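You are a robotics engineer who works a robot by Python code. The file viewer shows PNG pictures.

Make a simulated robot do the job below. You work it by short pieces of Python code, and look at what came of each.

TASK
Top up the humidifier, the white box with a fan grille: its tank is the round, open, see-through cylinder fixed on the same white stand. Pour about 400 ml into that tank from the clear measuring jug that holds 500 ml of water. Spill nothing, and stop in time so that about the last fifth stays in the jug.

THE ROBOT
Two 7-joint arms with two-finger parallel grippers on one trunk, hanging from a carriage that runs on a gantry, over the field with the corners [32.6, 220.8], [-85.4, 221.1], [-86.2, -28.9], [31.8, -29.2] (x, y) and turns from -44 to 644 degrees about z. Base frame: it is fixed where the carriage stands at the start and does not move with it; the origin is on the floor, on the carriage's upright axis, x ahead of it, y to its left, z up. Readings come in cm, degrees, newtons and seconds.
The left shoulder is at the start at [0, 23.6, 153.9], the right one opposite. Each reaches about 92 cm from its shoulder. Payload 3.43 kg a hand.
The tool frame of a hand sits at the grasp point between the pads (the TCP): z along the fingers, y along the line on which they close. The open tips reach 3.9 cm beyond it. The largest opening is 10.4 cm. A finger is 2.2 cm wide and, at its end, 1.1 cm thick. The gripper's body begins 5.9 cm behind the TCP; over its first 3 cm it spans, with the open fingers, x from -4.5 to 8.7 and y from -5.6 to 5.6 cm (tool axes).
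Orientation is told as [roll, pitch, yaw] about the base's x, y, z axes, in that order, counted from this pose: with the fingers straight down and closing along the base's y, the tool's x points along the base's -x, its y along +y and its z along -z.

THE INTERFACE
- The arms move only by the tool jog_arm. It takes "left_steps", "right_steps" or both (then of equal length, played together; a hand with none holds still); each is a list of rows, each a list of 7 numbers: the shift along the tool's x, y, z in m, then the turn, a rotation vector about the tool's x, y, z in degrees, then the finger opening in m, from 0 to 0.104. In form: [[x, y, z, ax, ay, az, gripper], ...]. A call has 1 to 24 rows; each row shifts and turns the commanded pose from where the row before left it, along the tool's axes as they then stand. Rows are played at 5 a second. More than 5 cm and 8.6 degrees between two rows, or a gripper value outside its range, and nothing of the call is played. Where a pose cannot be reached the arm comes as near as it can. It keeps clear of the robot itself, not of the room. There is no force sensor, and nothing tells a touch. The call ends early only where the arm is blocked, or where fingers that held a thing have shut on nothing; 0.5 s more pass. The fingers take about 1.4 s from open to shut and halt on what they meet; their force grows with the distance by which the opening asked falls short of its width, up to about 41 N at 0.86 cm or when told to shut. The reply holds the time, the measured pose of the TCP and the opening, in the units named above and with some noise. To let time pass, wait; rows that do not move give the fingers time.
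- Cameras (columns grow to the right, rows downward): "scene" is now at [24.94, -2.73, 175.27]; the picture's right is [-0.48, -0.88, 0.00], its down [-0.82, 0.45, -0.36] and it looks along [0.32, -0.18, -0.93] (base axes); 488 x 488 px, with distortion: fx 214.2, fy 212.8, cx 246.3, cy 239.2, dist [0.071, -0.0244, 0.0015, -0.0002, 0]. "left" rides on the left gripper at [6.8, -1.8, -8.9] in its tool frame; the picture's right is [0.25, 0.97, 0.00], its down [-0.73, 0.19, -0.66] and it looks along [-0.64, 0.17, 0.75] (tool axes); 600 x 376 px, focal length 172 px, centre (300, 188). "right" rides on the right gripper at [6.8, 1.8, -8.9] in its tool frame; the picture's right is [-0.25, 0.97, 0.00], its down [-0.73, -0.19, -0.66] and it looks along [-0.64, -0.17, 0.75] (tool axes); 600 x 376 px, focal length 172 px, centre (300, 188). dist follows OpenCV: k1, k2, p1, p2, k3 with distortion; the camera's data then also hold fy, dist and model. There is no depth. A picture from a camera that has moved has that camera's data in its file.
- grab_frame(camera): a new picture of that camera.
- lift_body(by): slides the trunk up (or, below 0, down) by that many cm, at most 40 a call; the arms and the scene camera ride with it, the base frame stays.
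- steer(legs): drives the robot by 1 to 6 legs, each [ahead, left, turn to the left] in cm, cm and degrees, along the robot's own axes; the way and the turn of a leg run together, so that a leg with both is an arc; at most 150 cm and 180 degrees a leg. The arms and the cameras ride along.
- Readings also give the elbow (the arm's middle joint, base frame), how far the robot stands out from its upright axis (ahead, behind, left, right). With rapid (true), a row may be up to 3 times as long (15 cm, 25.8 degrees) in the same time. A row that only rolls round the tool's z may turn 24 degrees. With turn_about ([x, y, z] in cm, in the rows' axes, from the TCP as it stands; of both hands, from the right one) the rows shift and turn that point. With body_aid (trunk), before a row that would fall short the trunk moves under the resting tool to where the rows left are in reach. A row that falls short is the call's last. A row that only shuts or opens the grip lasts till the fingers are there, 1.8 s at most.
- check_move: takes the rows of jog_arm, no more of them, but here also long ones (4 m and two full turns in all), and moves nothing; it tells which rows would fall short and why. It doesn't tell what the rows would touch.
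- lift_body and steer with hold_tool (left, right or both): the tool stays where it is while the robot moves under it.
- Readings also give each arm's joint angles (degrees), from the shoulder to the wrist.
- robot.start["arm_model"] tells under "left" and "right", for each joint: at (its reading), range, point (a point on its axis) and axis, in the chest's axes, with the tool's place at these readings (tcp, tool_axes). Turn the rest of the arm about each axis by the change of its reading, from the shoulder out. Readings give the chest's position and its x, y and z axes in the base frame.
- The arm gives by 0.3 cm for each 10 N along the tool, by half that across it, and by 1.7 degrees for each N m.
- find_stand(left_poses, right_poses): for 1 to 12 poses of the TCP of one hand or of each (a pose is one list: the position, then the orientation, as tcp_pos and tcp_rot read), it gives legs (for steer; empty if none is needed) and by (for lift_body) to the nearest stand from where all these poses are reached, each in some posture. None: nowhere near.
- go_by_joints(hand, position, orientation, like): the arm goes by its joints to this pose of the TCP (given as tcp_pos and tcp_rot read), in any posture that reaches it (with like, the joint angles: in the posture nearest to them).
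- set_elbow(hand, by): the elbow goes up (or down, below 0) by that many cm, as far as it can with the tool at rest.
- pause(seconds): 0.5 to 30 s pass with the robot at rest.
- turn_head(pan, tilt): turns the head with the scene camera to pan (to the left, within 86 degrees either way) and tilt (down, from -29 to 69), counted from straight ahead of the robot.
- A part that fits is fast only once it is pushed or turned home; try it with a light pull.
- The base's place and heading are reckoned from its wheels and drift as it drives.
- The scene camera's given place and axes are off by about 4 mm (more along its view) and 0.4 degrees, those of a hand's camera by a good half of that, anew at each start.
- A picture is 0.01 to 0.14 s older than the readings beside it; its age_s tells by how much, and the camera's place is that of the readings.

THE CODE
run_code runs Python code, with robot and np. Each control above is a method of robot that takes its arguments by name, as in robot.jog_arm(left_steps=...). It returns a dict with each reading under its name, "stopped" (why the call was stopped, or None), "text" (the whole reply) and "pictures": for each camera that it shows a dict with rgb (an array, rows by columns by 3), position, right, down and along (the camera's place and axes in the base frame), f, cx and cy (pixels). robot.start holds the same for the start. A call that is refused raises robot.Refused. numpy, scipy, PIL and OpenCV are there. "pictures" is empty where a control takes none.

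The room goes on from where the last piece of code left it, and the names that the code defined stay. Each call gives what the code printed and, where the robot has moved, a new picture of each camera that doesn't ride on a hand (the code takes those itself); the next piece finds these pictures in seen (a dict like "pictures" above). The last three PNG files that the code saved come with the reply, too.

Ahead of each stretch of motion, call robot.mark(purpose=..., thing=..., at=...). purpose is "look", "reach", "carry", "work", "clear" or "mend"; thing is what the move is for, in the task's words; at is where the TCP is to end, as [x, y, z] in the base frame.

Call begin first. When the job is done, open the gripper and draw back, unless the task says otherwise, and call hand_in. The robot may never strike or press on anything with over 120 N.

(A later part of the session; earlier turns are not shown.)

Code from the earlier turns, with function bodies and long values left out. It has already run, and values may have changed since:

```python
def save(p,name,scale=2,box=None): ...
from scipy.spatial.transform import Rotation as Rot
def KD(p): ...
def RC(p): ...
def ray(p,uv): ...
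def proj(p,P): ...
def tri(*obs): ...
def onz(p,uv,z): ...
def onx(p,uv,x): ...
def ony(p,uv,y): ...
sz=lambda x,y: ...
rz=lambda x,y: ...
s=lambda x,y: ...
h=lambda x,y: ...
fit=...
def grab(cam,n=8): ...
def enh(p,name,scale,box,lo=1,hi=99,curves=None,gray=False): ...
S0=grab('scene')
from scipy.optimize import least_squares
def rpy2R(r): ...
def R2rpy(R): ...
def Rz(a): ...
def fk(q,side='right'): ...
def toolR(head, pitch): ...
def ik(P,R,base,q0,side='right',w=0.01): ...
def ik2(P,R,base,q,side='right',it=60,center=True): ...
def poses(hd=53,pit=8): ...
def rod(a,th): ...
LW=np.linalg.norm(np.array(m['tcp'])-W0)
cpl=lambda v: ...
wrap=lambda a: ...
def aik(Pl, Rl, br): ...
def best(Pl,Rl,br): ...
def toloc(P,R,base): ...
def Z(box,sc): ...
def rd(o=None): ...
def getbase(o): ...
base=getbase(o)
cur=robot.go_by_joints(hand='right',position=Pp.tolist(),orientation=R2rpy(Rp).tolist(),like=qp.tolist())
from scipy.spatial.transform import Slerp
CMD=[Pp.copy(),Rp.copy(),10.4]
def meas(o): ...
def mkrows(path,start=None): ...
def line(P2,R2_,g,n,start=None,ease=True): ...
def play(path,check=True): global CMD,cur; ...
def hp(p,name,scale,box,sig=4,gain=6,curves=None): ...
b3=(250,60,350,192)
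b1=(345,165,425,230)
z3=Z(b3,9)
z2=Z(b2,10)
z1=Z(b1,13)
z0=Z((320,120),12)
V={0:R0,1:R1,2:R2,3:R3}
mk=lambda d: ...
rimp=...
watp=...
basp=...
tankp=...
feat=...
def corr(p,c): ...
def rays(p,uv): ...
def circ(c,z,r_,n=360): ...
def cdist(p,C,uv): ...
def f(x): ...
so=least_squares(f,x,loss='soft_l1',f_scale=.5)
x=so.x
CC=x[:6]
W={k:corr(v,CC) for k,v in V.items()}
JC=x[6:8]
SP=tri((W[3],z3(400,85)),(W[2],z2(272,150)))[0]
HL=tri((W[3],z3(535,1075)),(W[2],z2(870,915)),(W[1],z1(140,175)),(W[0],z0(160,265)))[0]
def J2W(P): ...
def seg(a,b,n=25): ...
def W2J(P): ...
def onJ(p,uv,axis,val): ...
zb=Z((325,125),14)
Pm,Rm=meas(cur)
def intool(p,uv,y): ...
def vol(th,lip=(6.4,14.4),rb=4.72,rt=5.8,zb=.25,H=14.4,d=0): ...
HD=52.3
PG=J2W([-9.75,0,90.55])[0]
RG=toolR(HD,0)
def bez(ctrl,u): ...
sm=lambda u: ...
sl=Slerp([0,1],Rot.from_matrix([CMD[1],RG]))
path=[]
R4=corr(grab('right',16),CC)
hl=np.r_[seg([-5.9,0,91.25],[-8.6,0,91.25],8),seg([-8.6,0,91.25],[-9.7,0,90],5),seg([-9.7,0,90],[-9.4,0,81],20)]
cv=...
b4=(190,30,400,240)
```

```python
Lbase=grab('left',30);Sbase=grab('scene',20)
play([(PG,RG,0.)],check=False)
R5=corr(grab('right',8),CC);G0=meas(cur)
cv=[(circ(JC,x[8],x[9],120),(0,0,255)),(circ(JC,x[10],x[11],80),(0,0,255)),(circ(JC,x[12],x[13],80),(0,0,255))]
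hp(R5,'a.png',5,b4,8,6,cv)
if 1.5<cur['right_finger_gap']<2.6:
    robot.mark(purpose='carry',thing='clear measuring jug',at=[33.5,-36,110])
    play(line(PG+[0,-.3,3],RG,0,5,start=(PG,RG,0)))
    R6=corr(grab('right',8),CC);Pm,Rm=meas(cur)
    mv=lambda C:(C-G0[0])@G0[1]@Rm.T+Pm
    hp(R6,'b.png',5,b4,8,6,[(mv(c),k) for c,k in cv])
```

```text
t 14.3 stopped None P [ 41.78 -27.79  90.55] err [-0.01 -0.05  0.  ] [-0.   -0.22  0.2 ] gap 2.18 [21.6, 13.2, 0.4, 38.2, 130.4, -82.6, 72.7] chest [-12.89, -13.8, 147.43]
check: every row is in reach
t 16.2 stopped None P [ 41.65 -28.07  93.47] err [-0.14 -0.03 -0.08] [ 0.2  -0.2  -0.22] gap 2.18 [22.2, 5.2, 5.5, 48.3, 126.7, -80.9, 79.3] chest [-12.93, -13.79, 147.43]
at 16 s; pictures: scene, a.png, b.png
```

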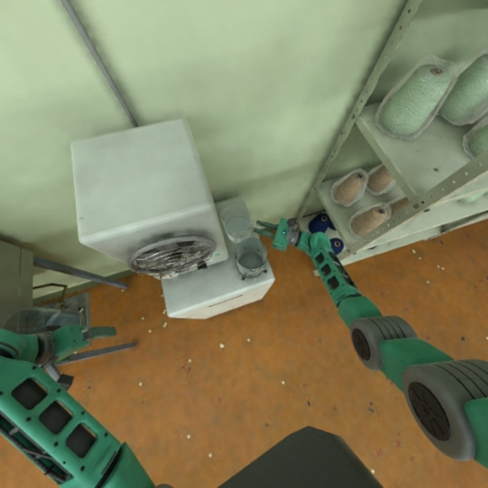

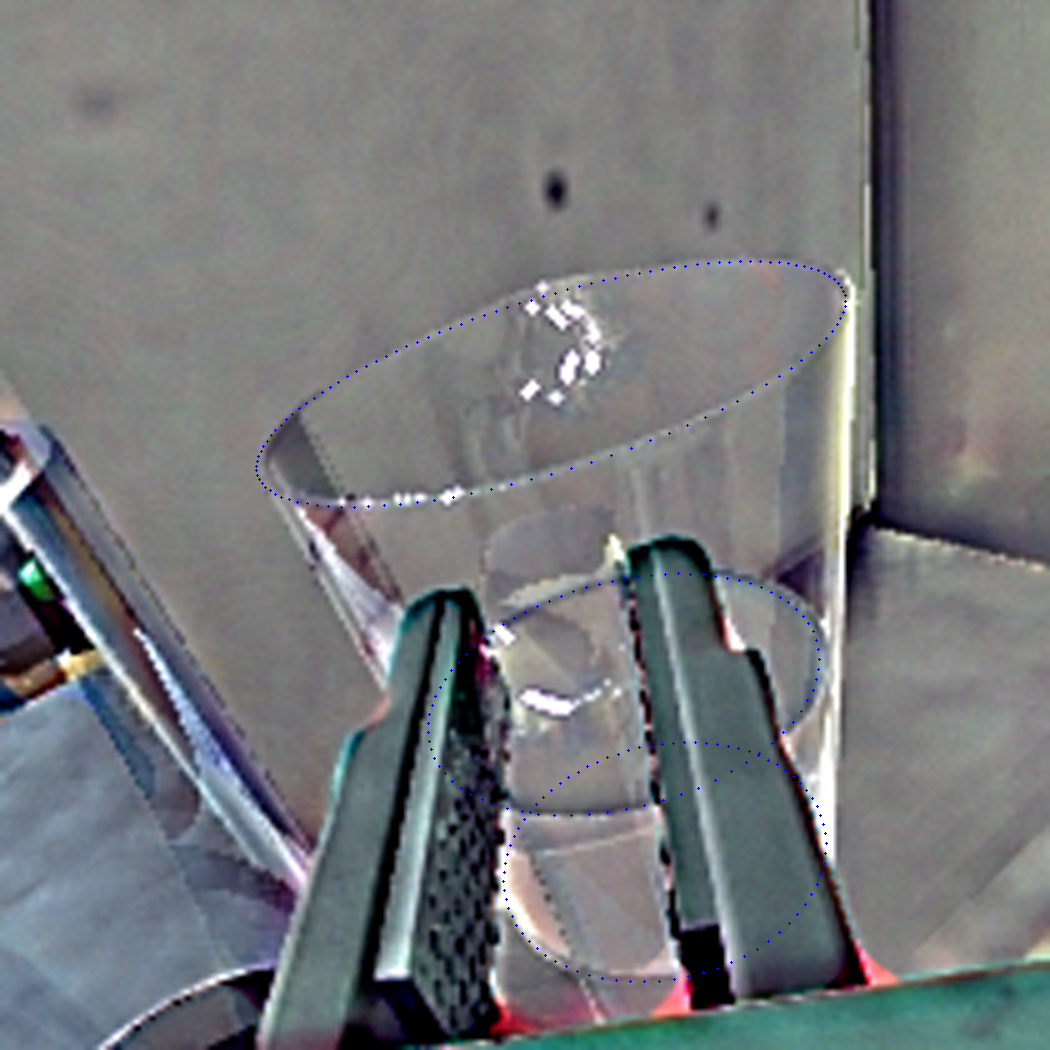

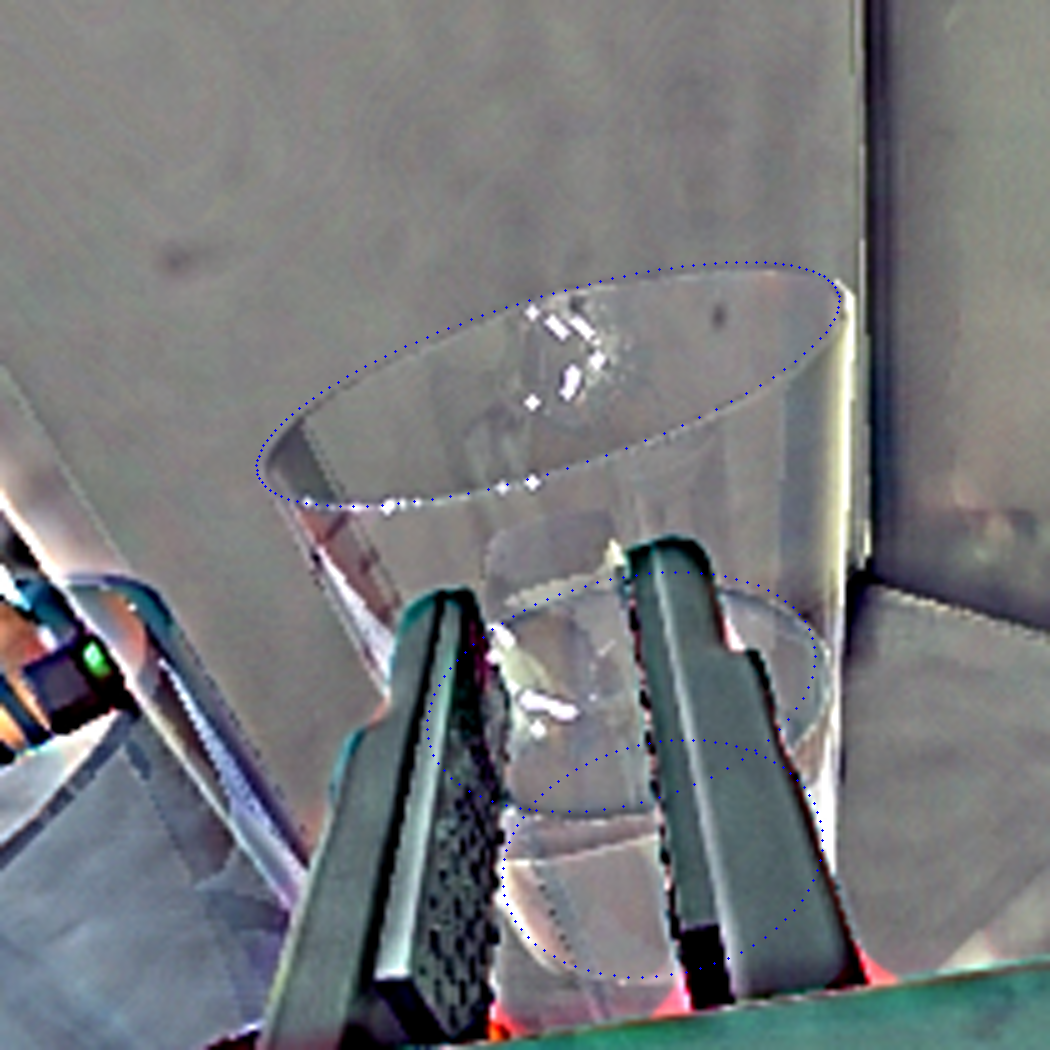

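```python
TC=np.array([32.72,-21.23]);TZ=95.;TR=6.
JO=np.array([JC[0],JC[1],78.04]);JR=Rz(HD)
GT=np.array([-9.8,0,12.5]);LIP=np.array([6.45,0,14.4]);RJT=toolR(0,0)
def Ry(a): return Rot.from_euler('y',a,degrees=True).as_matrix()
SLIP=1.2
def jugpose(P,R,slip=None):
    Rj=R@RJT.T@Ry(SLIP if slip is None else slip);return P-Rj@GT,Rj
def fromlip(L,hd,tilt):
    Rj=Rz(hd)@Ry(tilt);return np.array(L)+Rj@(GT-LIP),toolR(hd,tilt-SLIP)
JP=np.vstack([circ((0,0),z,5+z/14.4,48) for z in np.linspace(0,14.4,20)]+[LIP[None]]+[seg([-10.2,k,12],[-9.9,k,2.5],8) for k in (-1,1)])
HP=np.array([[a,b,c] for a in np.linspace(-4.5,8.7,6) for b in np.linspace(-5.6,5.6,5) for c in (-5.9,-9,-12)])
def boxd(X,lo,hi): return np.linalg.norm(np.maximum(0,np.maximum(np.array(lo)-X,X-np.array(hi))),axis=1).min()
def tankd(X): return np.hypot(np.maximum(0,np.linalg.norm(X[:,:2]-TC,axis=1)-TR),np.maximum(0,X[:,2]-TZ)).min()
def report(path):
    for P,R,g in path:
        O,Rj=jugpose(P,R);X=JP@Rj.T+O;Hh=HP@R.T+P;Al=np.r_[X,Hh];mg,q=best(*toloc(P,R,base),-1)
        print(P,'lip',O+Rj@LIP,'tilt %.1f tank %.1f %.1f box %.1f mg %.0f'%(np.degrees(np.arccos(Rj[2,2])),tankd(X),tankd(Hh),min(boxd(Al,[37.5,-13.2,78],[68,16,125]),boxd(Al,[32,-11,84],[38,14,123])),mg),np.round(q).astype(int))
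HP_=95;DP=Rz(HP_)[:,0]
def lipat(tilt): return np.r_[TC-DP[:2]*1.8,np.interp(tilt,[44,51,60,72,80],[100.4,99.4,98.5,97.5,97.2])]
P1,R1_=fromlip(lipat(45),HP_,45);P0=CMD[0].copy()
def carry(u):
    return (bez([P0,P0+[1.5,-4,7],P1+[3,-4.5,-1],P1],u),toolR(HD+(HP_-HD)*sm((u-.08)/.92),(45-SLIP)*sm((u-.25)/.75*.8)/sm(.8)),0.)
pc=[carry(.15*u+.85*sm(u)) for u in np.arange(1,23)/22]
report(pc);print(robot.check_move(right_steps=mkrows(pc))['text'])
```

```text
[ 41.84 -28.19  93.8 ] lip [ 51.8  -15.3   95.36] tilt 1.2 tank 3.2 2.3 box 1.2 mg 37 [ 22   2  12  45 127 -81  79]
[ 41.92 -28.46  94.26] lip [ 51.88 -15.57  95.82] tilt 1.2 tank 3.3 2.5 box 1.5 mg 37 [ 23   0  16  43 127 -81  80]
[ 41.99 -28.85  94.9 ] lip [ 51.95 -15.97  96.46] tilt 1.2 tank 3.4 2.9 box 1.9 mg 38 [ 23   0  14  46 126 -81  82]
[ 42.02 -29.37  95.73] lip [ 51.96 -16.47  97.28] tilt 1.2 tank 3.5 3.5 box 2.4 mg 39 [ 24  -2  17  46 125 -82  83]
[ 41.99 -30.01  96.7 ] lip [ 51.8  -17.02  98.26] tilt 1.2 tank 3.4 4.2 box 3.0 mg 40 [ 25  -2  16  50 124 -83  86]
[ 41.86 -30.76  97.81] lip [ 51.39 -17.55  99.37] tilt 1.2 tank 3.3 5.1 box 3.6 mg 41 [ 26  -2  15  53 123 -86  90]
[ 41.62 -31.59  99.02] lip [ 50.69 -18.06 100.58] tilt 1.2 tank 2.9 6.2 box 4.2 mg 41 [ 28  -2  15  55 122 -90  94]
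[ 41.27 -32.48 100.31] lip [ 49.67 -18.52 101.7 ] tilt 1.8 tank 2.3 7.5 box 4.8 mg 42 [ 30  -2  17  56 122 -95  99]
[ 40.8  -33.4  101.63] lip [ 48.36 -18.91 102.54] tilt 3.5 tank 1.6 9.3 box 5.4 mg 43 [  31   -2   18   57  121 -100  104]
[ 40.23 -34.29 102.95] lip [ 46.76 -19.28 103.09] tilt 6.2 tank 0.7 11.3 box 6.0 mg 45 [  33   -6   31   50  119 -106  109]
[ 39.58 -35.11 104.23] lip [ 44.93 -19.68 103.34] tilt 9.8 tank 0.0 13.4 box 6.5 mg 46 [  34   -6   34   51  118 -113  115]
[ 38.87 -35.83 105.43] lip [ 42.97 -20.13 103.34] tilt 14.0 tank 0.0 15.6 box 6.9 mg 44 [  34   -8   42   46  116 -120  119]
[ 38.14 -36.41 106.53] lip [ 40.99 -20.66 103.13] tilt 18.7 tank 0.0 17.6 box 7.5 mg 38 [  34  -10   51   41  115 -126  122]
[ 37.41 -36.82 107.5 ] lip [ 39.12 -21.25 102.79] tilt 23.4 tank 0.1 19.3 box 8.0 mg 33 [  34  -12   60   35  112 -130  124]
[ 36.7  -37.05 108.32] lip [ 37.45 -21.83 102.37] tilt 28.0 tank 0.5 20.7 box 8.6 mg 28 [  33  -12   59   40  112 -136  129]
[ 36.06 -37.11 108.98] lip [ 36.06 -22.35 101.92] tilt 32.2 tank 1.0 21.7 box 9.3 mg 25 [  32  -14   64   39  110 -139  131]
[ 35.48 -37.02 109.5 ] lip [ 34.96 -22.75 101.5 ] tilt 35.9 tank 1.4 22.4 box 9.9 mg 22 [  31  -16   67   40  108 -142  132]
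[ 35.   -36.8  109.87] lip [ 34.14 -23.01 101.11] tilt 39.0 tank 1.7 22.7 box 10.4 mg 21 [  30  -18   70   41  106 -143  133]
[ 34.6  -36.52 110.12] lip [ 33.57 -23.12 100.79] tilt 41.4 tank 1.8 22.9 box 10.5 mg 21 [  30  -20   72   41  104 -143  133]
[ 34.31 -36.22 110.28] lip [ 33.2  -23.12 100.53] tilt 43.2 tank 1.7 22.9 box 10.6 mg 20 [  29  -22   75   41  102 -142  133]
[ 34.1  -35.96 110.37] lip [ 32.98 -23.07 100.36] tilt 44.4 tank 1.7 22.8 box 10.5 mg 20 [  28  -22   72   46  103 -144  135]
[ 34.   -35.81 110.4 ] lip [ 32.88 -23.02 100.26] tilt 45.0 tank 1.7 22.8 box 10.5 mg 20 [  28  -22   70   48  103 -144  136]
every row is in reach
at 16 s; pictures: scene
```

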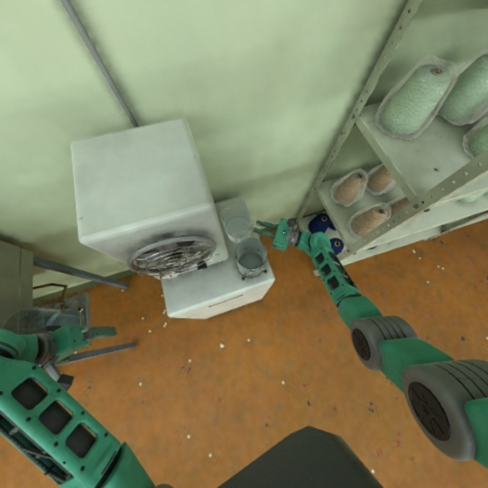

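```python
def lipat(tilt): return np.r_[TC-DP[:2]*1.8,np.interp(tilt,[35,42,51,60,72,80],[103,101.5,99.7,98.7,97.7,97.4])]
P1,R1_=fromlip(lipat(42),HP_,42)
def carry(u,P0=P0):
    return (bez([P0,P0+[2,-5,9],P1+[7,-5,2],P1],u),toolR(HD+(HP_-HD)*sm((u-.15)/.85*.9)/sm(.9),(42-SLIP)*sm((u-.3)/.7*.8)/sm(.8)),0.)
pc=[carry(.15*u+.85*sm(u)) for u in np.arange(1,23)/22]
report(pc);print(robot.check_move(right_steps=mkrows(pc))['text'])
print([np.round(P-R[:,2]*LW) for P,R,g in pc[::3]])
```

```text
[ 41.86 -28.22  93.87] lip [ 51.82 -15.34  95.43] tilt 1.2 tank 3.2 2.3 box 1.2 mg 37 [ 22   2  12  45 127 -81  79]
[ 41.98 -28.55  94.46] lip [ 51.94 -15.67  96.02] tilt 1.2 tank 3.4 2.7 box 1.6 mg 37 [ 23   0  16  44 127 -81  80]
[ 42.12 -29.03  95.28] lip [ 52.08 -16.14  96.84] tilt 1.2 tank 3.6 3.1 box 2.0 mg 39 [ 23   0  14  48 125 -81  83]
[ 42.26 -29.65  96.32] lip [ 52.21 -16.76  97.87] tilt 1.2 tank 3.7 3.8 box 2.7 mg 39 [ 24  -2  17  48 125 -82  85]
[ 42.37 -30.39  97.54] lip [ 52.33 -17.5   99.09] tilt 1.2 tank 4.0 4.5 box 3.4 mg 40 [ 25  -4  20  50 124 -83  87]
[ 42.43 -31.24  98.9 ] lip [ 52.32 -18.3  100.46] tilt 1.2 tank 4.2 5.4 box 4.2 mg 42 [ 26  -4  18  54 122 -84  91]
[ 42.41 -32.17 100.38] lip [ 52.05 -19.04 101.94] tilt 1.2 tank 4.2 6.5 box 5.0 mg 43 [ 28  -4  17  57 121 -86  95]
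[ 42.3  -33.14 101.91] lip [ 51.49 -19.7  103.47] tilt 1.2 tank 4.1 8.1 box 5.8 mg 43 [ 30  -4  18  59 121 -90  99]
[ 42.08 -34.13 103.46] lip [ 50.62 -20.23 104.77] tilt 2.1 tank 3.8 10.0 box 6.5 mg 43 [ 31  -4  20  59 121 -96 104]
[ 41.74 -35.07 104.97] lip [ 49.44 -20.65 105.69] tilt 4.1 tank 3.3 12.1 box 7.1 mg 44 [  33   -4   23   59  120 -101  110]
[ 41.29 -35.93 106.38] lip [ 47.96 -20.99 106.21] tilt 7.2 tank 2.7 14.4 box 7.7 mg 45 [  34   -8   37   50  119 -108  114]
[ 40.73 -36.67 107.66] lip [ 46.23 -21.31 106.37] tilt 11.2 tank 2.3 16.6 box 8.1 mg 47 [  35   -8   42   49  117 -115  120]
[ 40.06 -37.24 108.76] lip [ 44.33 -21.65 106.21] tilt 15.6 tank 2.2 18.6 box 8.5 mg 42 [  35   -8   46   47  116 -122  125]
[ 39.31 -37.63 109.66] lip [ 42.36 -22.03 105.81] tilt 20.3 tank 2.3 20.4 box 8.8 mg 37 [  35  -10   56   40  115 -127  127]
[ 38.5  -37.84 110.34] lip [ 40.43 -22.41 105.23] tilt 24.9 tank 2.6 21.8 box 9.2 mg 31 [  34  -10   58   41  114 -133  131]
[ 37.66 -37.85 110.81] lip [ 38.64 -22.76 104.56] tilt 29.1 tank 2.9 22.9 box 9.6 mg 27 [  34  -12   64   38  112 -137  132]
[ 36.83 -37.71 111.09] lip [ 37.05 -23.03 103.87] tilt 32.9 tank 3.0 23.5 box 9.8 mg 24 [  33  -14   68   37  111 -140  133]
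[ 36.04 -37.45 111.2 ] lip [ 35.7  -23.19 103.19] tilt 36.0 tank 3.0 23.8 box 10.1 mg 22 [  32  -16   71   37  109 -142  134]
[ 35.32 -37.12 111.2 ] lip [ 34.61 -23.22 102.58] tilt 38.4 tank 2.8 23.8 box 10.4 mg 20 [  31  -18   72   39  108 -144  135]
[ 34.73 -36.78 111.12] lip [ 33.77 -23.18 102.08] tilt 40.2 tank 2.6 23.6 box 10.6 mg 20 [  30  -20   74   40  107 -144  135]
[ 34.29 -36.49 111.03] lip [ 33.19 -23.09 101.71] tilt 41.4 tank 2.3 23.4 box 10.6 mg 18 [  30  -22   77   39  105 -144  133]
[ 34.04 -36.32 110.96] lip [ 32.88 -23.02 101.5 ] tilt 42.0 tank 2.2 23.3 box 10.5 mg 19 [  29  -22   74   43  106 -145  135]
every row is in reach
[array([ 29., -45.,  94.]), array([ 29., -47.,  96.]), array([ 30., -49., 100.]), array([ 32., -54., 106.]), array([ 35., -57., 114.]), array([ 36., -57., 121.]), array([ 36., -54., 124.]), array([ 35., -52., 125.])]
at 16 s; pictures: scene
```

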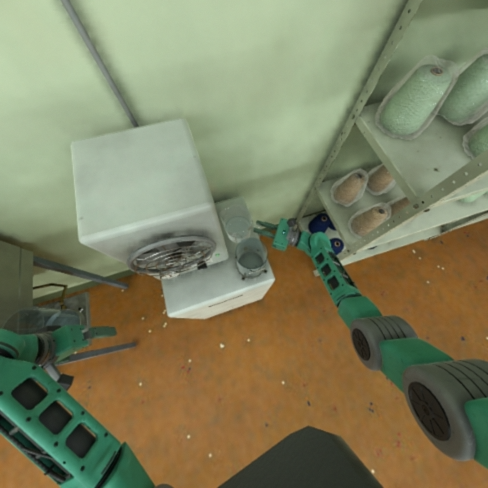

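```python
robot.mark(purpose='carry',thing='clear measuring jug',at=P1.tolist())
play(pc,check=False)
def level(V,Rj,rb=4.72,rt=5.8,zb=.25,H=14.4):
    from scipy.optimize import brentq
    n=Rj[2];sn=max(np.hypot(n[0],n[1]),1e-4);z=np.linspace(zb,H,1500);r_=rb+(rt-rb)*(z-zb)/(H-zb)
    def vv(d):
        u=np.clip((n[2]*z-d)/sn/r_,-1,1);return np.trapezoid(r_**2*(np.arccos(u)-u*np.sqrt(1-u*u)),z)
    return brentq(lambda d:vv(d)-V,-10,20)
def wline(V,O,Rj,rb=4.72,rt=5.8,zb=.25,H=14.4,N=100):
    d=level(V,Rj,rb,rt,zb,H);n=Rj[2];a=np.linspace(0,2*np.pi,N);k=(rt-rb)/(H-zb);c=n[0]*np.cos(a)+n[1]*np.sin(a)
    t=(d-n[2]*zb-rb*c)/(n[2]+k*c);r_=rb+k*t;X=np.c_[r_*np.cos(a),r_*np.sin(a),zb+t]
    lo=t<0;X[lo]=np.c_[rb*np.cos(a),rb*np.sin(a),np.full(N,zb)][lo];hn=np.r_[n[:2],0];X[lo]+=np.outer((d-X[lo]@n)/max(hn@hn,1e-9),hn)
    return X[X[:,2]<=H]@Rj.T+O
def jcurves(O,Rj,V=None):
    c=[(circ((0,0),14.35,6.01,120)@Rj.T+O,(0,0,255)),(circ((0,0),0,5,60)@Rj.T+O,(0,0,255)),(circ(TC,TZ,TR,90),(255,255,0)),((O+Rj@LIP)[None],(255,0,255))]
    if V:c.append((wline(V,O,Rj),(255,0,0)))
    return c
R7=corr(grab('right',12),CC);M7=meas(cur);O,Rj=jugpose(*M7)
save(R7,'a.png',2);hp(R7,'b.png',6,b4,8,4,jcurves(O,Rj,500))
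S7=grab('scene',6);enh(S7,'c.png',8,(205,195,325,305),1,99)
```

```text
t 21.4 stopped None P [ 33.98 -36.41 111.18] err [-0.06 -0.09  0.22] [0.2 0.  0. ] gap 2.18 [29.2, -8.3, 40.8, 71.1, 122.5, -161.0, 156.2] chest [-12.91, -13.78, 147.43]
at 22 s; pictures: scene, a.png, b.png, c.png
```

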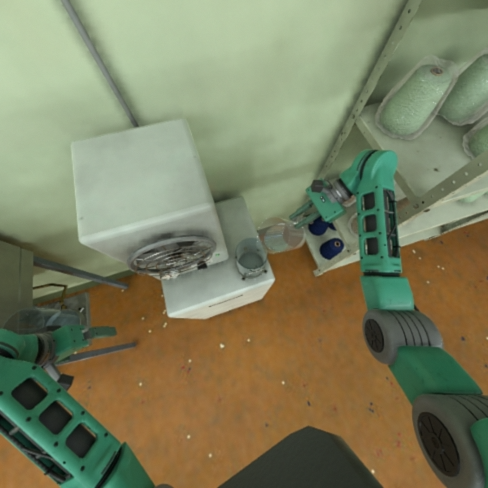

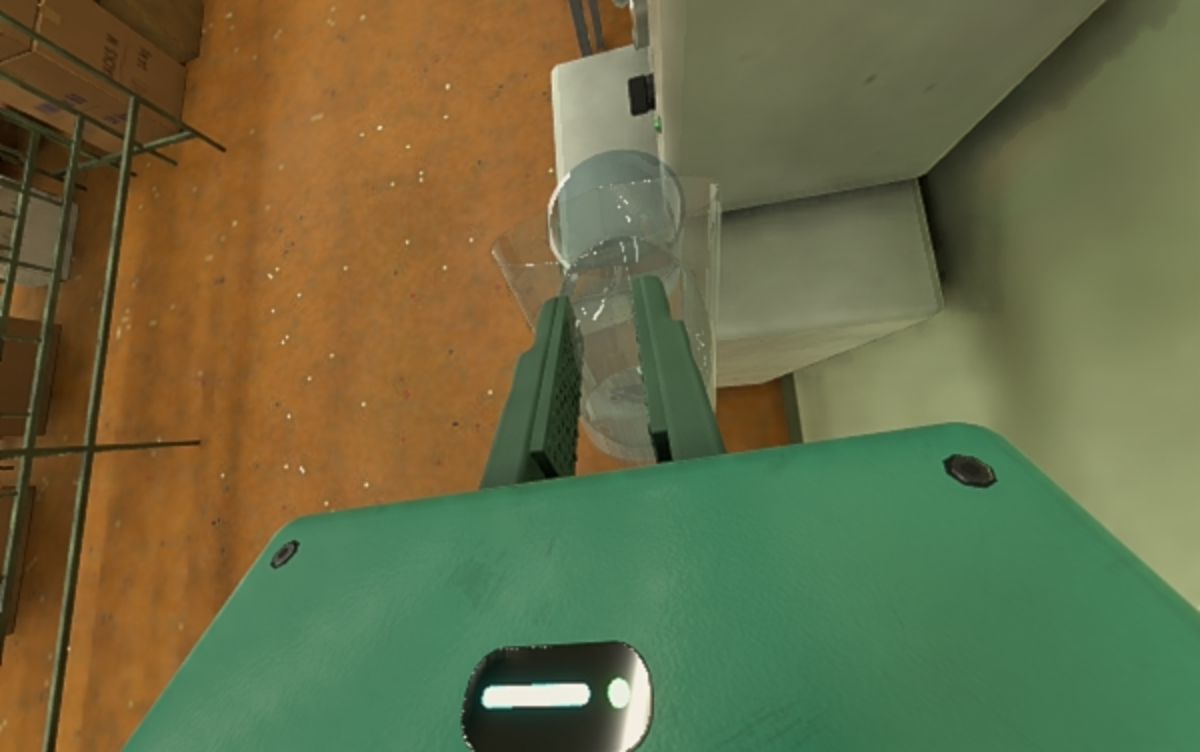

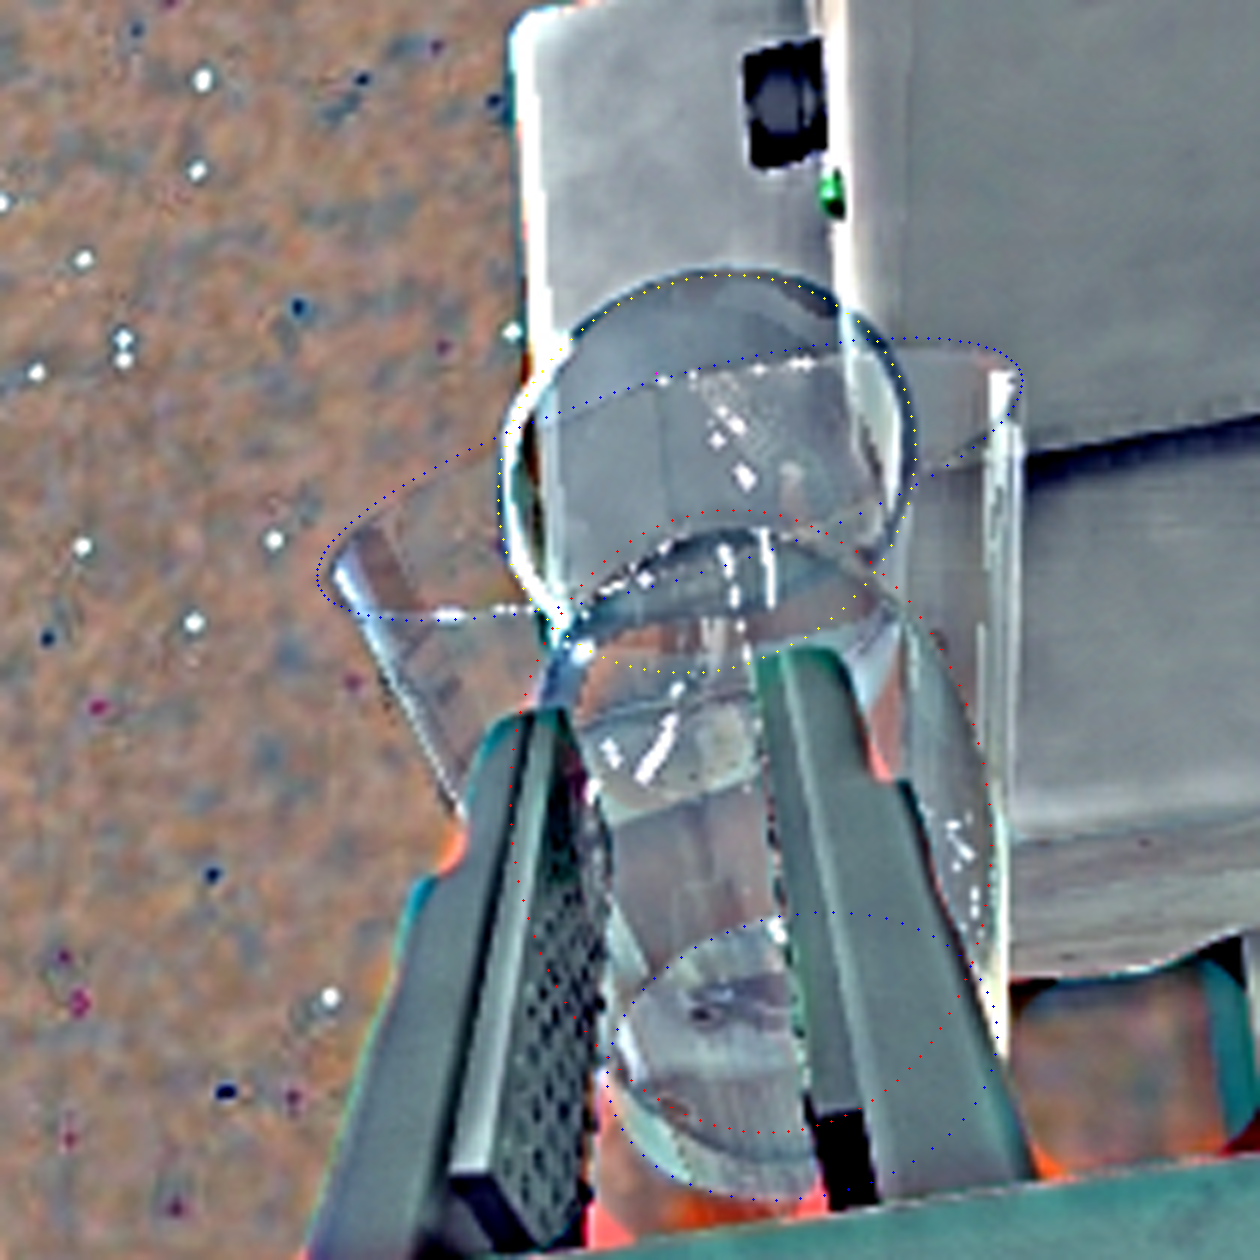

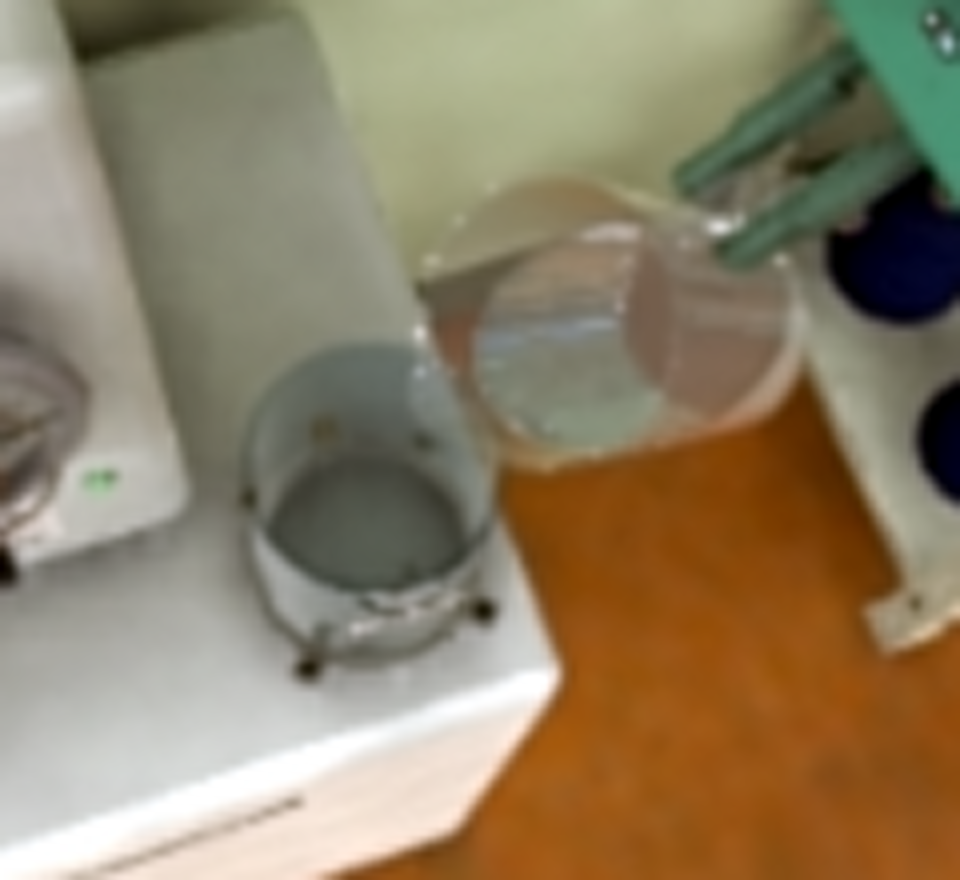

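```python
R7=corr(grab('right',20),CC)
b7=(235,70,370,235);enh(R7,'a.png',8,b7,1,99)
L7=grab('left',20);bL=(0,0,110,110)
enh(L7,'b.png',10,bL,1,99,[(circ(TC,z,5.7,200),c) for z,c in ((80,(255,0,0)),(82,(255,255,0)),(84,(0,255,0)),(86,(0,255,255)))])
pp=[(*fromlip(lipat(t),HP_,t),0.) for t in np.linspace(44,76,17)]
report(pp);print(robot.check_move(right_steps=mkrows(pp))['text'])
Q=aik(*toloc(*M7,base),-1)
for q in Q[::2]:print(q,fk(q)[2][3][2]+base[2])
print(cur['right_elbow'])
```

```text
[ 34.01 -35.98 111.02] lip [ 32.88 -23.02 101.1 ] tilt 44.0 tank 2.2 23.3 box 10.5 mg 18 [  28  -22   72   47  105 -146  137]
[ 33.98 -35.63 111.07] lip [ 32.88 -23.02 100.7 ] tilt 46.0 tank 2.1 23.2 box 10.5 mg 20 [  27  -24   75   46  101 -143  135]
[ 33.95 -35.26 111.1 ] lip [ 32.88 -23.02 100.3 ] tilt 48.0 tank 2.1 23.2 box 10.5 mg 20 [  26  -24   73   50  100 -144  137]
[ 33.91 -34.88 111.13] lip [ 32.88 -23.02  99.9 ] tilt 50.0 tank 1.9 23.1 box 10.5 mg 20 [  25  -24   71   53   98 -144  138]
[ 33.88 -34.48 111.22] lip [ 32.88 -23.02  99.59] tilt 52.0 tank 1.9 23.1 box 10.4 mg 21 [  24  -26   74   52   95 -142  137]
[ 33.84 -34.07 111.4 ] lip [ 32.88 -23.02  99.37] tilt 54.0 tank 1.9 23.1 box 10.4 mg 22 [  23  -26   73   55   93 -142  138]
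[ 33.81 -33.64 111.55] lip [ 32.88 -23.02  99.14] tilt 56.0 tank 2.0 23.2 box 10.4 mg 22 [  22  -26   71   58   92 -142  140]
[ 33.77 -33.21 111.7 ] lip [ 32.88 -23.02  98.92] tilt 58.0 tank 1.9 23.2 box 10.3 mg 21 [  20  -26   70   60   90 -143  141]
[ 33.73 -32.76 111.82] lip [ 32.88 -23.02  98.7 ] tilt 60.0 tank 1.9 23.2 box 10.3 mg 21 [  19  -28   74   59   87 -141  140]
[ 33.69 -32.29 111.99] lip [ 32.88 -23.02  98.53] tilt 62.0 tank 2.0 23.2 box 10.3 mg 22 [  17  -28   73   61   85 -141  142]
[ 33.65 -31.82 112.14] lip [ 32.88 -23.02  98.37] tilt 64.0 tank 2.0 23.3 box 10.2 mg 23 [  16  -28   72   62   83 -141  143]
[ 33.6  -31.34 112.27] lip [ 32.88 -23.02  98.2 ] tilt 66.0 tank 2.0 23.3 box 10.2 mg 22 [  15  -28   71   64   82 -142  144]
[ 33.56 -30.84 112.39] lip [ 32.88 -23.02  98.03] tilt 68.0 tank 2.1 23.3 box 10.2 mg 22 [  13  -28   71   65   80 -142  145]
[ 33.52 -30.34 112.49] lip [ 32.88 -23.02  97.87] tilt 70.0 tank 2.1 23.4 box 10.1 mg 22 [  11  -28   71   66   78 -142  146]
[ 33.47 -29.83 112.57] lip [ 32.88 -23.02  97.7 ] tilt 72.0 tank 2.1 23.4 box 9.9 mg 22 [  10  -28   71   67   76 -142  148]
[ 33.43 -29.3  112.72] lip [ 32.88 -23.02  97.62] tilt 74.0 tank 2.1 23.5 box 9.1 mg 22 [   8  -28   71   67   74 -142  149]
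[ 33.38 -28.78 112.86] lip [ 32.88 -23.02  97.55] tilt 76.0 tank 2.2 23.6 box 8.3 mg 22 [   6  -28   71   68   72 -142  150]
every row is in reach
[  29.39  -24.     81.95   34.52  102.82 -142.34  131.11] 127.31307470787766
[  29.39  -20.     68.52   48.38  109.3  -148.88  139.82] 124.39018688307767
[  29.39  -16.     58.06   57.78  114.44 -153.79  146.4 ] 122.44754904593634
[  29.39  -12.     48.66   65.49  119.17 -158.18  152.23] 120.93392930244191
[  29.39   -8.     39.81   72.21  123.75 -162.36  157.7 ] 119.70595186320159
[  29.39   -4.     31.31   78.25  128.4  -166.59  163.07] 118.70264058219179
[  29.39    0.     23.01   83.8   133.49 -171.26  168.74] 117.89278016655305
[  29.39   34.    -44.24  117.67  137.41 -174.95  172.95] 117.48890198505511
[  29.39   38.    -51.84  120.27  131.76 -169.66  166.83] 118.13312720373942
[  29.39   42.    -59.3   122.55  127.38 -165.66  161.91] 118.90190082516251
[  29.39   46.    -66.59  124.5   123.44 -162.08  157.33] 119.78327727614825
[  29.39   50.    -73.68  126.09  119.76 -158.72  152.94] 120.76268153377349
[  29.39   54.    -80.52  127.32  116.3  -155.53  148.71] 121.82325296641787
[  29.39   58.    -87.07  128.16  113.04 -152.47  144.63] 122.94650544859702
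[  29.39   62.    -93.3   128.62  109.98 -149.54  140.71] 124.11324468198113
[  29.39   66.    -99.16  128.68  107.14 -146.74  136.97] 125.30462418634528
[  29.39   70.   -104.64  128.34  104.5  -144.07  133.41] 126.50318546112192
[  29.39   74.   -109.72  127.61  102.06 -141.54  130.06] 127.69373043781677
[  29.39   78.   -114.38  126.5    99.83 -139.13  126.9 ] 128.8639160665861
[  29.39   82.   -118.64  125.02   97.78 -136.85  123.94] 130.00452670935366
[  29.39   86.   -122.49  123.18   95.9  -134.7   121.16] 131.10944701115676
[  29.39   90.   -125.95  121.     94.19 -132.66  118.55] 132.17540638163112
[  29.39   94.   -129.03  118.49   92.61 -130.73  116.11] 133.20158735058212
[  29.39   98.   -131.75  115.68   91.17 -128.9   113.8 ] 134.1891866339544
[-0.08, -40.07, 119.87]
at 22 s; pictures: scene, a.png, b.png
```

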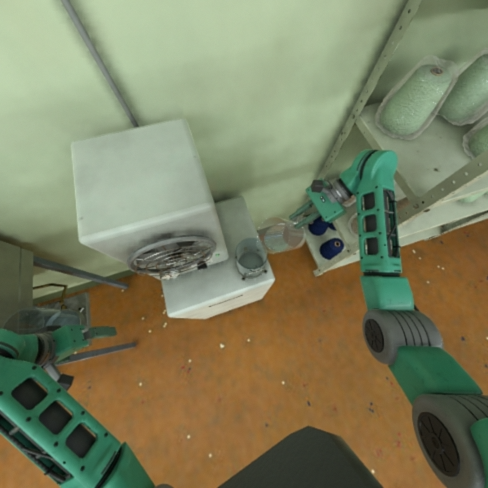

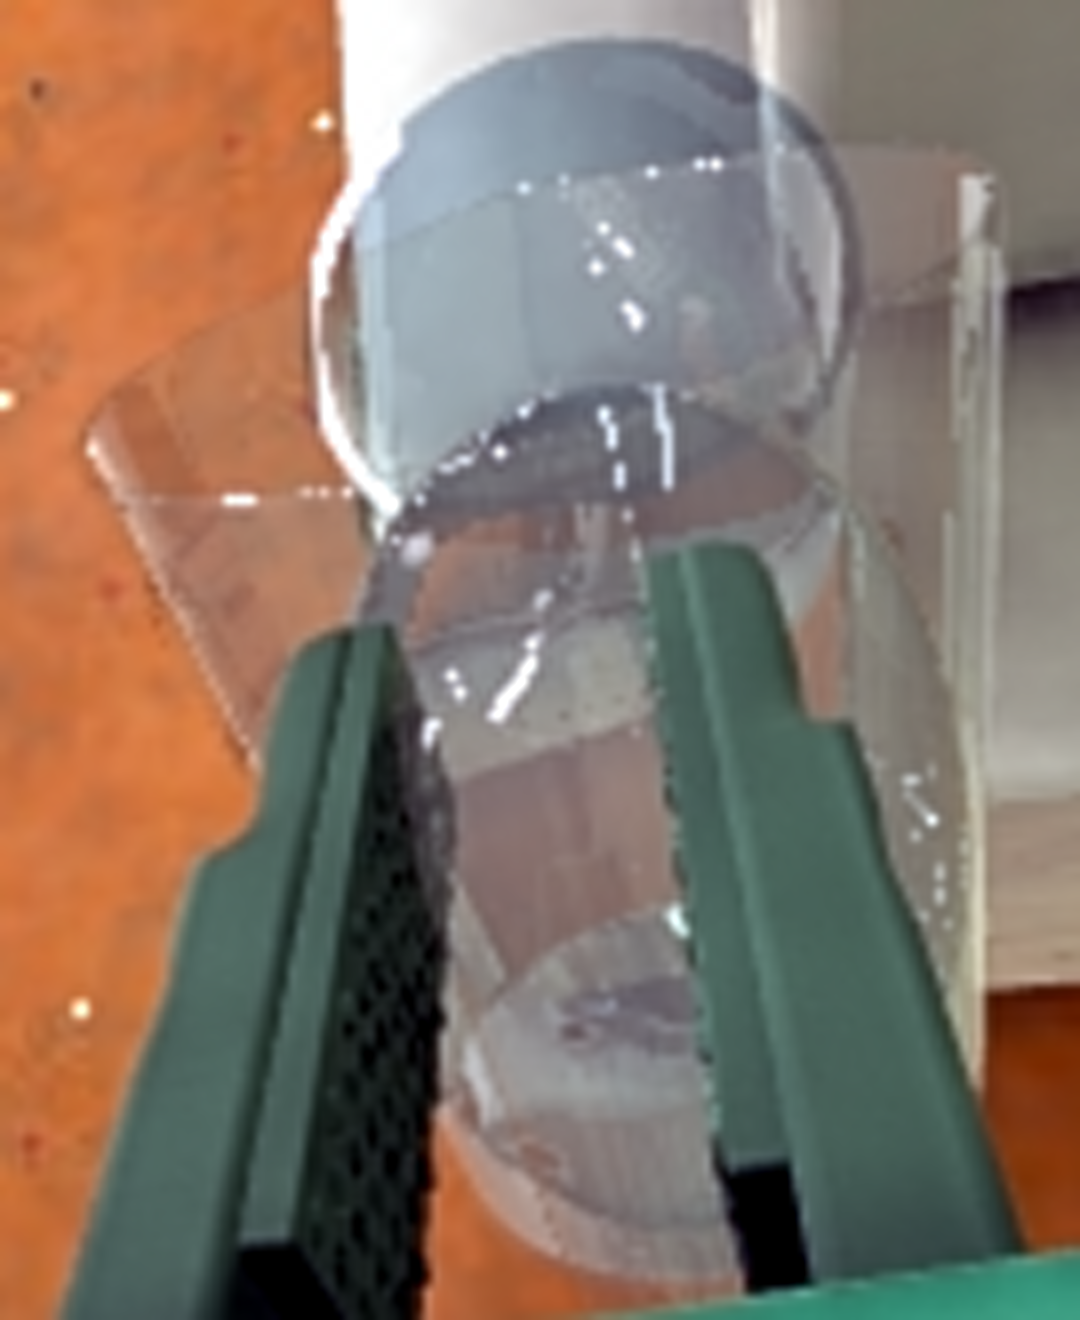

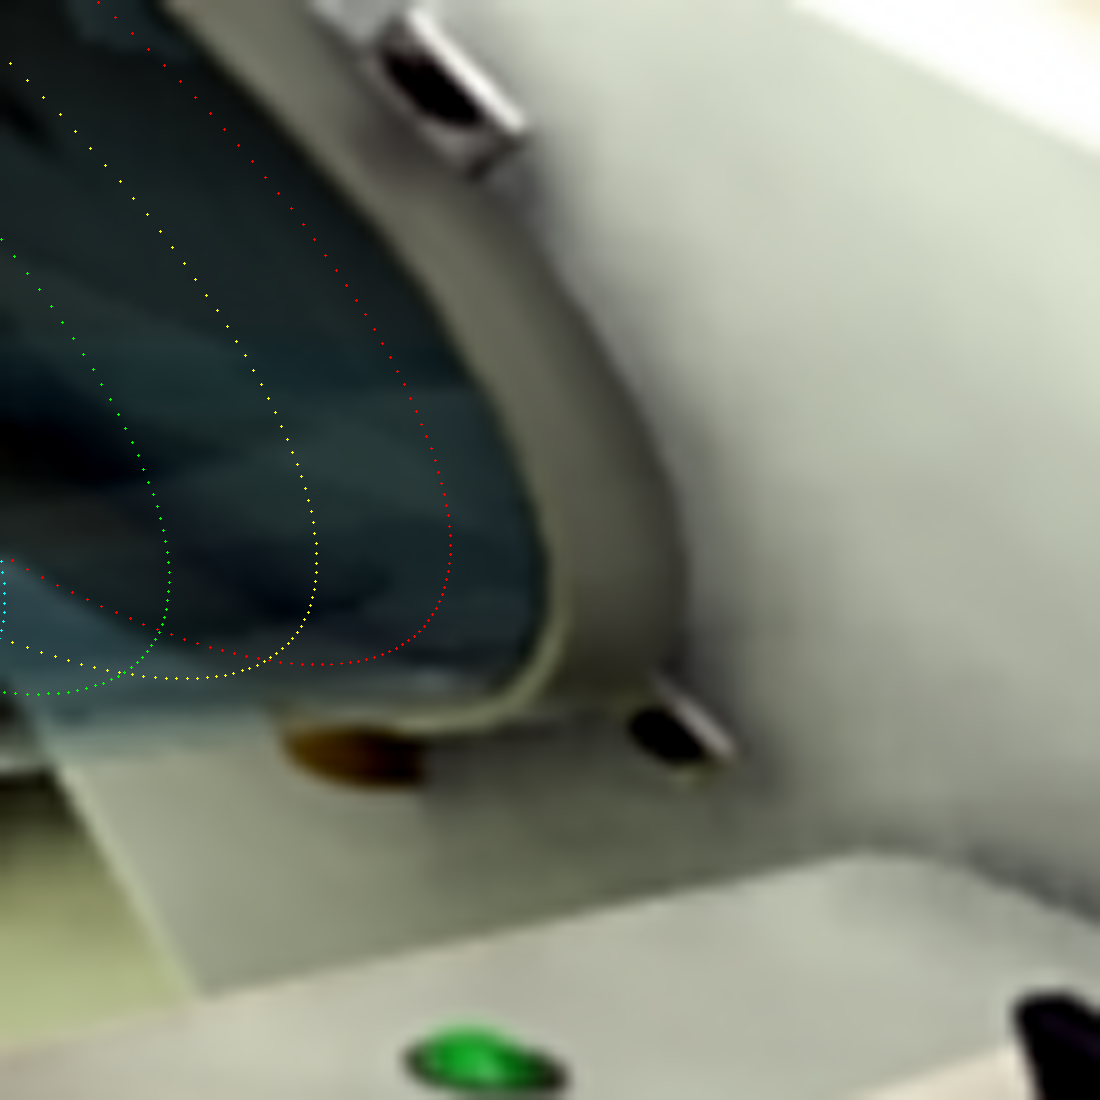

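```python
z7=Z(b7,8)
Rc5=RC(R5);Oc=Rc5.T@(JO-R5['position']);Rjc=Rc5.T@JR;PIV=np.array([-8.6,0,12.6])
def jugfrom(p,w):
    Rc=RC(p);O=p['position']+Rc@Oc;Rj=Rc@Rjc;R2_=Rj@Rot.from_rotvec(np.radians(w[:3])).as_matrix()
    return O+Rj@(PIV+w[3:6])-R2_@PIV,R2_
def fitjug(p,rim,bas):
    def g(w):
        O,Rj=jugfrom(p,w);r_=[cdist(p,circ((0,0),14.35,6.0)@Rj.T+O,rim),w[3:]/.15*.5,w[[0,2]]/.5*.5]
        if len(bas):r_.append(.5*cdist(p,circ((0,0),0,5)@Rj.T+O,bas))
        return np.concatenate(r_)
    o=least_squares(g,np.r_[0,1.5,0,0,0,0.],loss='soft_l1',f_scale=.5);print('slip',o.x,'res',o.fun);return o.x
P_=lambda zf,l:np.array([zf(*u) for u in l])
w7=fitjug(R7,P_(z7,[(85,435),(130,380),(200,332),(290,283),(400,237),(650,172),(710,163),(860,145),(940,150),(995,185),(950,270),(870,310),(240,500),(315,492),(150,500)]),P_(z7,[(470,1180),(520,1240),(600,1278),(700,1285)]))
O,Rj=jugfrom(R7,w7);print('tilt',np.degrees(np.arccos(Rj[2,2])),'lip',O+Rj@LIP,'roll',np.degrees(Rj[2,1]))
def hitwall(p,uv,O,Rj,far=True,rb=4.72,rt=5.8,zb=.25,H=14.4):
    o,d=ray(p,uv);o=Rj.T@(o-O);d=Rj.T@d;k=(rt-rb)/(H-zb);r0=rb+k*(o[2]-zb)
    t=np.roots([d[0]**2+d[1]**2-(k*d[2])**2,2*(o[0]*d[0]+o[1]*d[1]-r0*k*d[2]),o[0]**2+o[1]**2-r0**2]).real
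    X=o+d*(t.max() if far else t.min())
    if X[2]<zb:X=o+d*(zb-o[2])/d[2]
    return X
def volat(d,Rj,rb=4.72,rt=5.8,zb=.25,H=14.4):
    n=Rj[2];sn=max(np.hypot(n[0],n[1]),1e-4);z=np.linspace(zb,H,1500);r_=rb+(rt-rb)*(z-zb)/(H-zb)
    u=np.clip((n[2]*z-d)/sn/r_,-1,1);return np.trapezoid(r_**2*(np.arccos(u)-u*np.sqrt(1-u*u)),z)
for uv,far in [((600,392),1),((520,415),1),((450,465),1),((750,430),1),((830,500),1),((900,590),1),((950,700),1),((490,1140),0),((560,1195),0),((650,1225),0),((700,1225),0)]:
    X=hitwall(R7,z7(*uv),O,Rj,far);print(uv,X,round(Rj[2]@X+O[2],2),round(volat(Rj[2]@X,Rj)))
tp=np.array([onz(R7,z7(*u),TZ) for u in [(620,38),(480,75),(370,170),(310,310),(335,450),(750,70),(835,170),(863,290)]]);print('tank',fit(tp))
```

```text
slip [ 0.03  2.86 -0.13  0.07 -0.08 -0.05] res [ 0.62  0.17 -0.05 -0.5  -0.71  0.05  0.36  0.04 -0.07  0.2  -0.68  0.64  0.05  0.16 -0.24  0.25 -0.28 -0.15  0.03 -0.13  0.13  0.02 -0.14 -0.06]
tilt 43.38445697764751 lip [ 32.8  -23.14 101.3 ] roll -0.06282731841074377
(600, 392) [ 5.53 -0.6  11.24] 99.64 458
(520, 415) [ 5.49  0.85 11.22] 99.64 458
(450, 465) [ 5.06  2.23 10.81] 99.64 459
(750, 430) [ 4.6  -2.98 10.28] 99.57 450
(830, 500) [ 3.57 -4.05  9.16] 99.47 438
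(900, 590) [ 2.17 -4.85  7.95] 99.56 448
(950, 700) [ 0.42 -5.2   6.75] 99.88 486
(490, 1140) [-3.53  3.4   2.67] 99.62 456
(560, 1195) [-4.19  2.42  1.81] 99.45 436
(650, 1225) [-4.69  1.03  1.31] 99.44 434
(700, 1225) [-4.79  0.23  1.25] 99.46 437
tank (array([ 32.83, -21.1 ]), np.float64(5.987647749535295))
at 22 s; pictures: none, as the robot has not moved
```

```python
SLIP=2.6
ts=np.r_[44.5,46.3,48.2,49.8,51,np.linspace(51.8,62,17)]
pp=[(*fromlip(lipat(t),HP_,t),0.) for t in ts]
robot.mark(purpose='work',thing='pour from the measuring jug into the humidifier tank',at=fromlip(lipat(73),HP_,73)[0].tolist())
play(pp)
Ra=corr(grab('right',1),CC);enh(Ra,'a.png',6,b7,1,99)
cur=robot.pause(seconds=1.5);print(cur['t'])
R8=corr(grab('right',12),CC);L8=grab('left',12);S8=grab('scene',8)
enh(R8,'b.png',8,b7,1,99);enh(L8,'c.png',10,bL,1,70)
```

```text
check: every row is in reach
t 28.2 stopped None P [ 33.74 -32.31 111.99] err [ 0.05 -0.02  0.  ] [ 0.2 -0.   0. ] gap 2.18 [18.1, -13.9, 44.9, 80.7, 98.9, -154.4, 156.1] chest [-13.12, -13.86, 147.73]
30.8
at 44 s; pictures: scene, a.png, b.png, c.png
```

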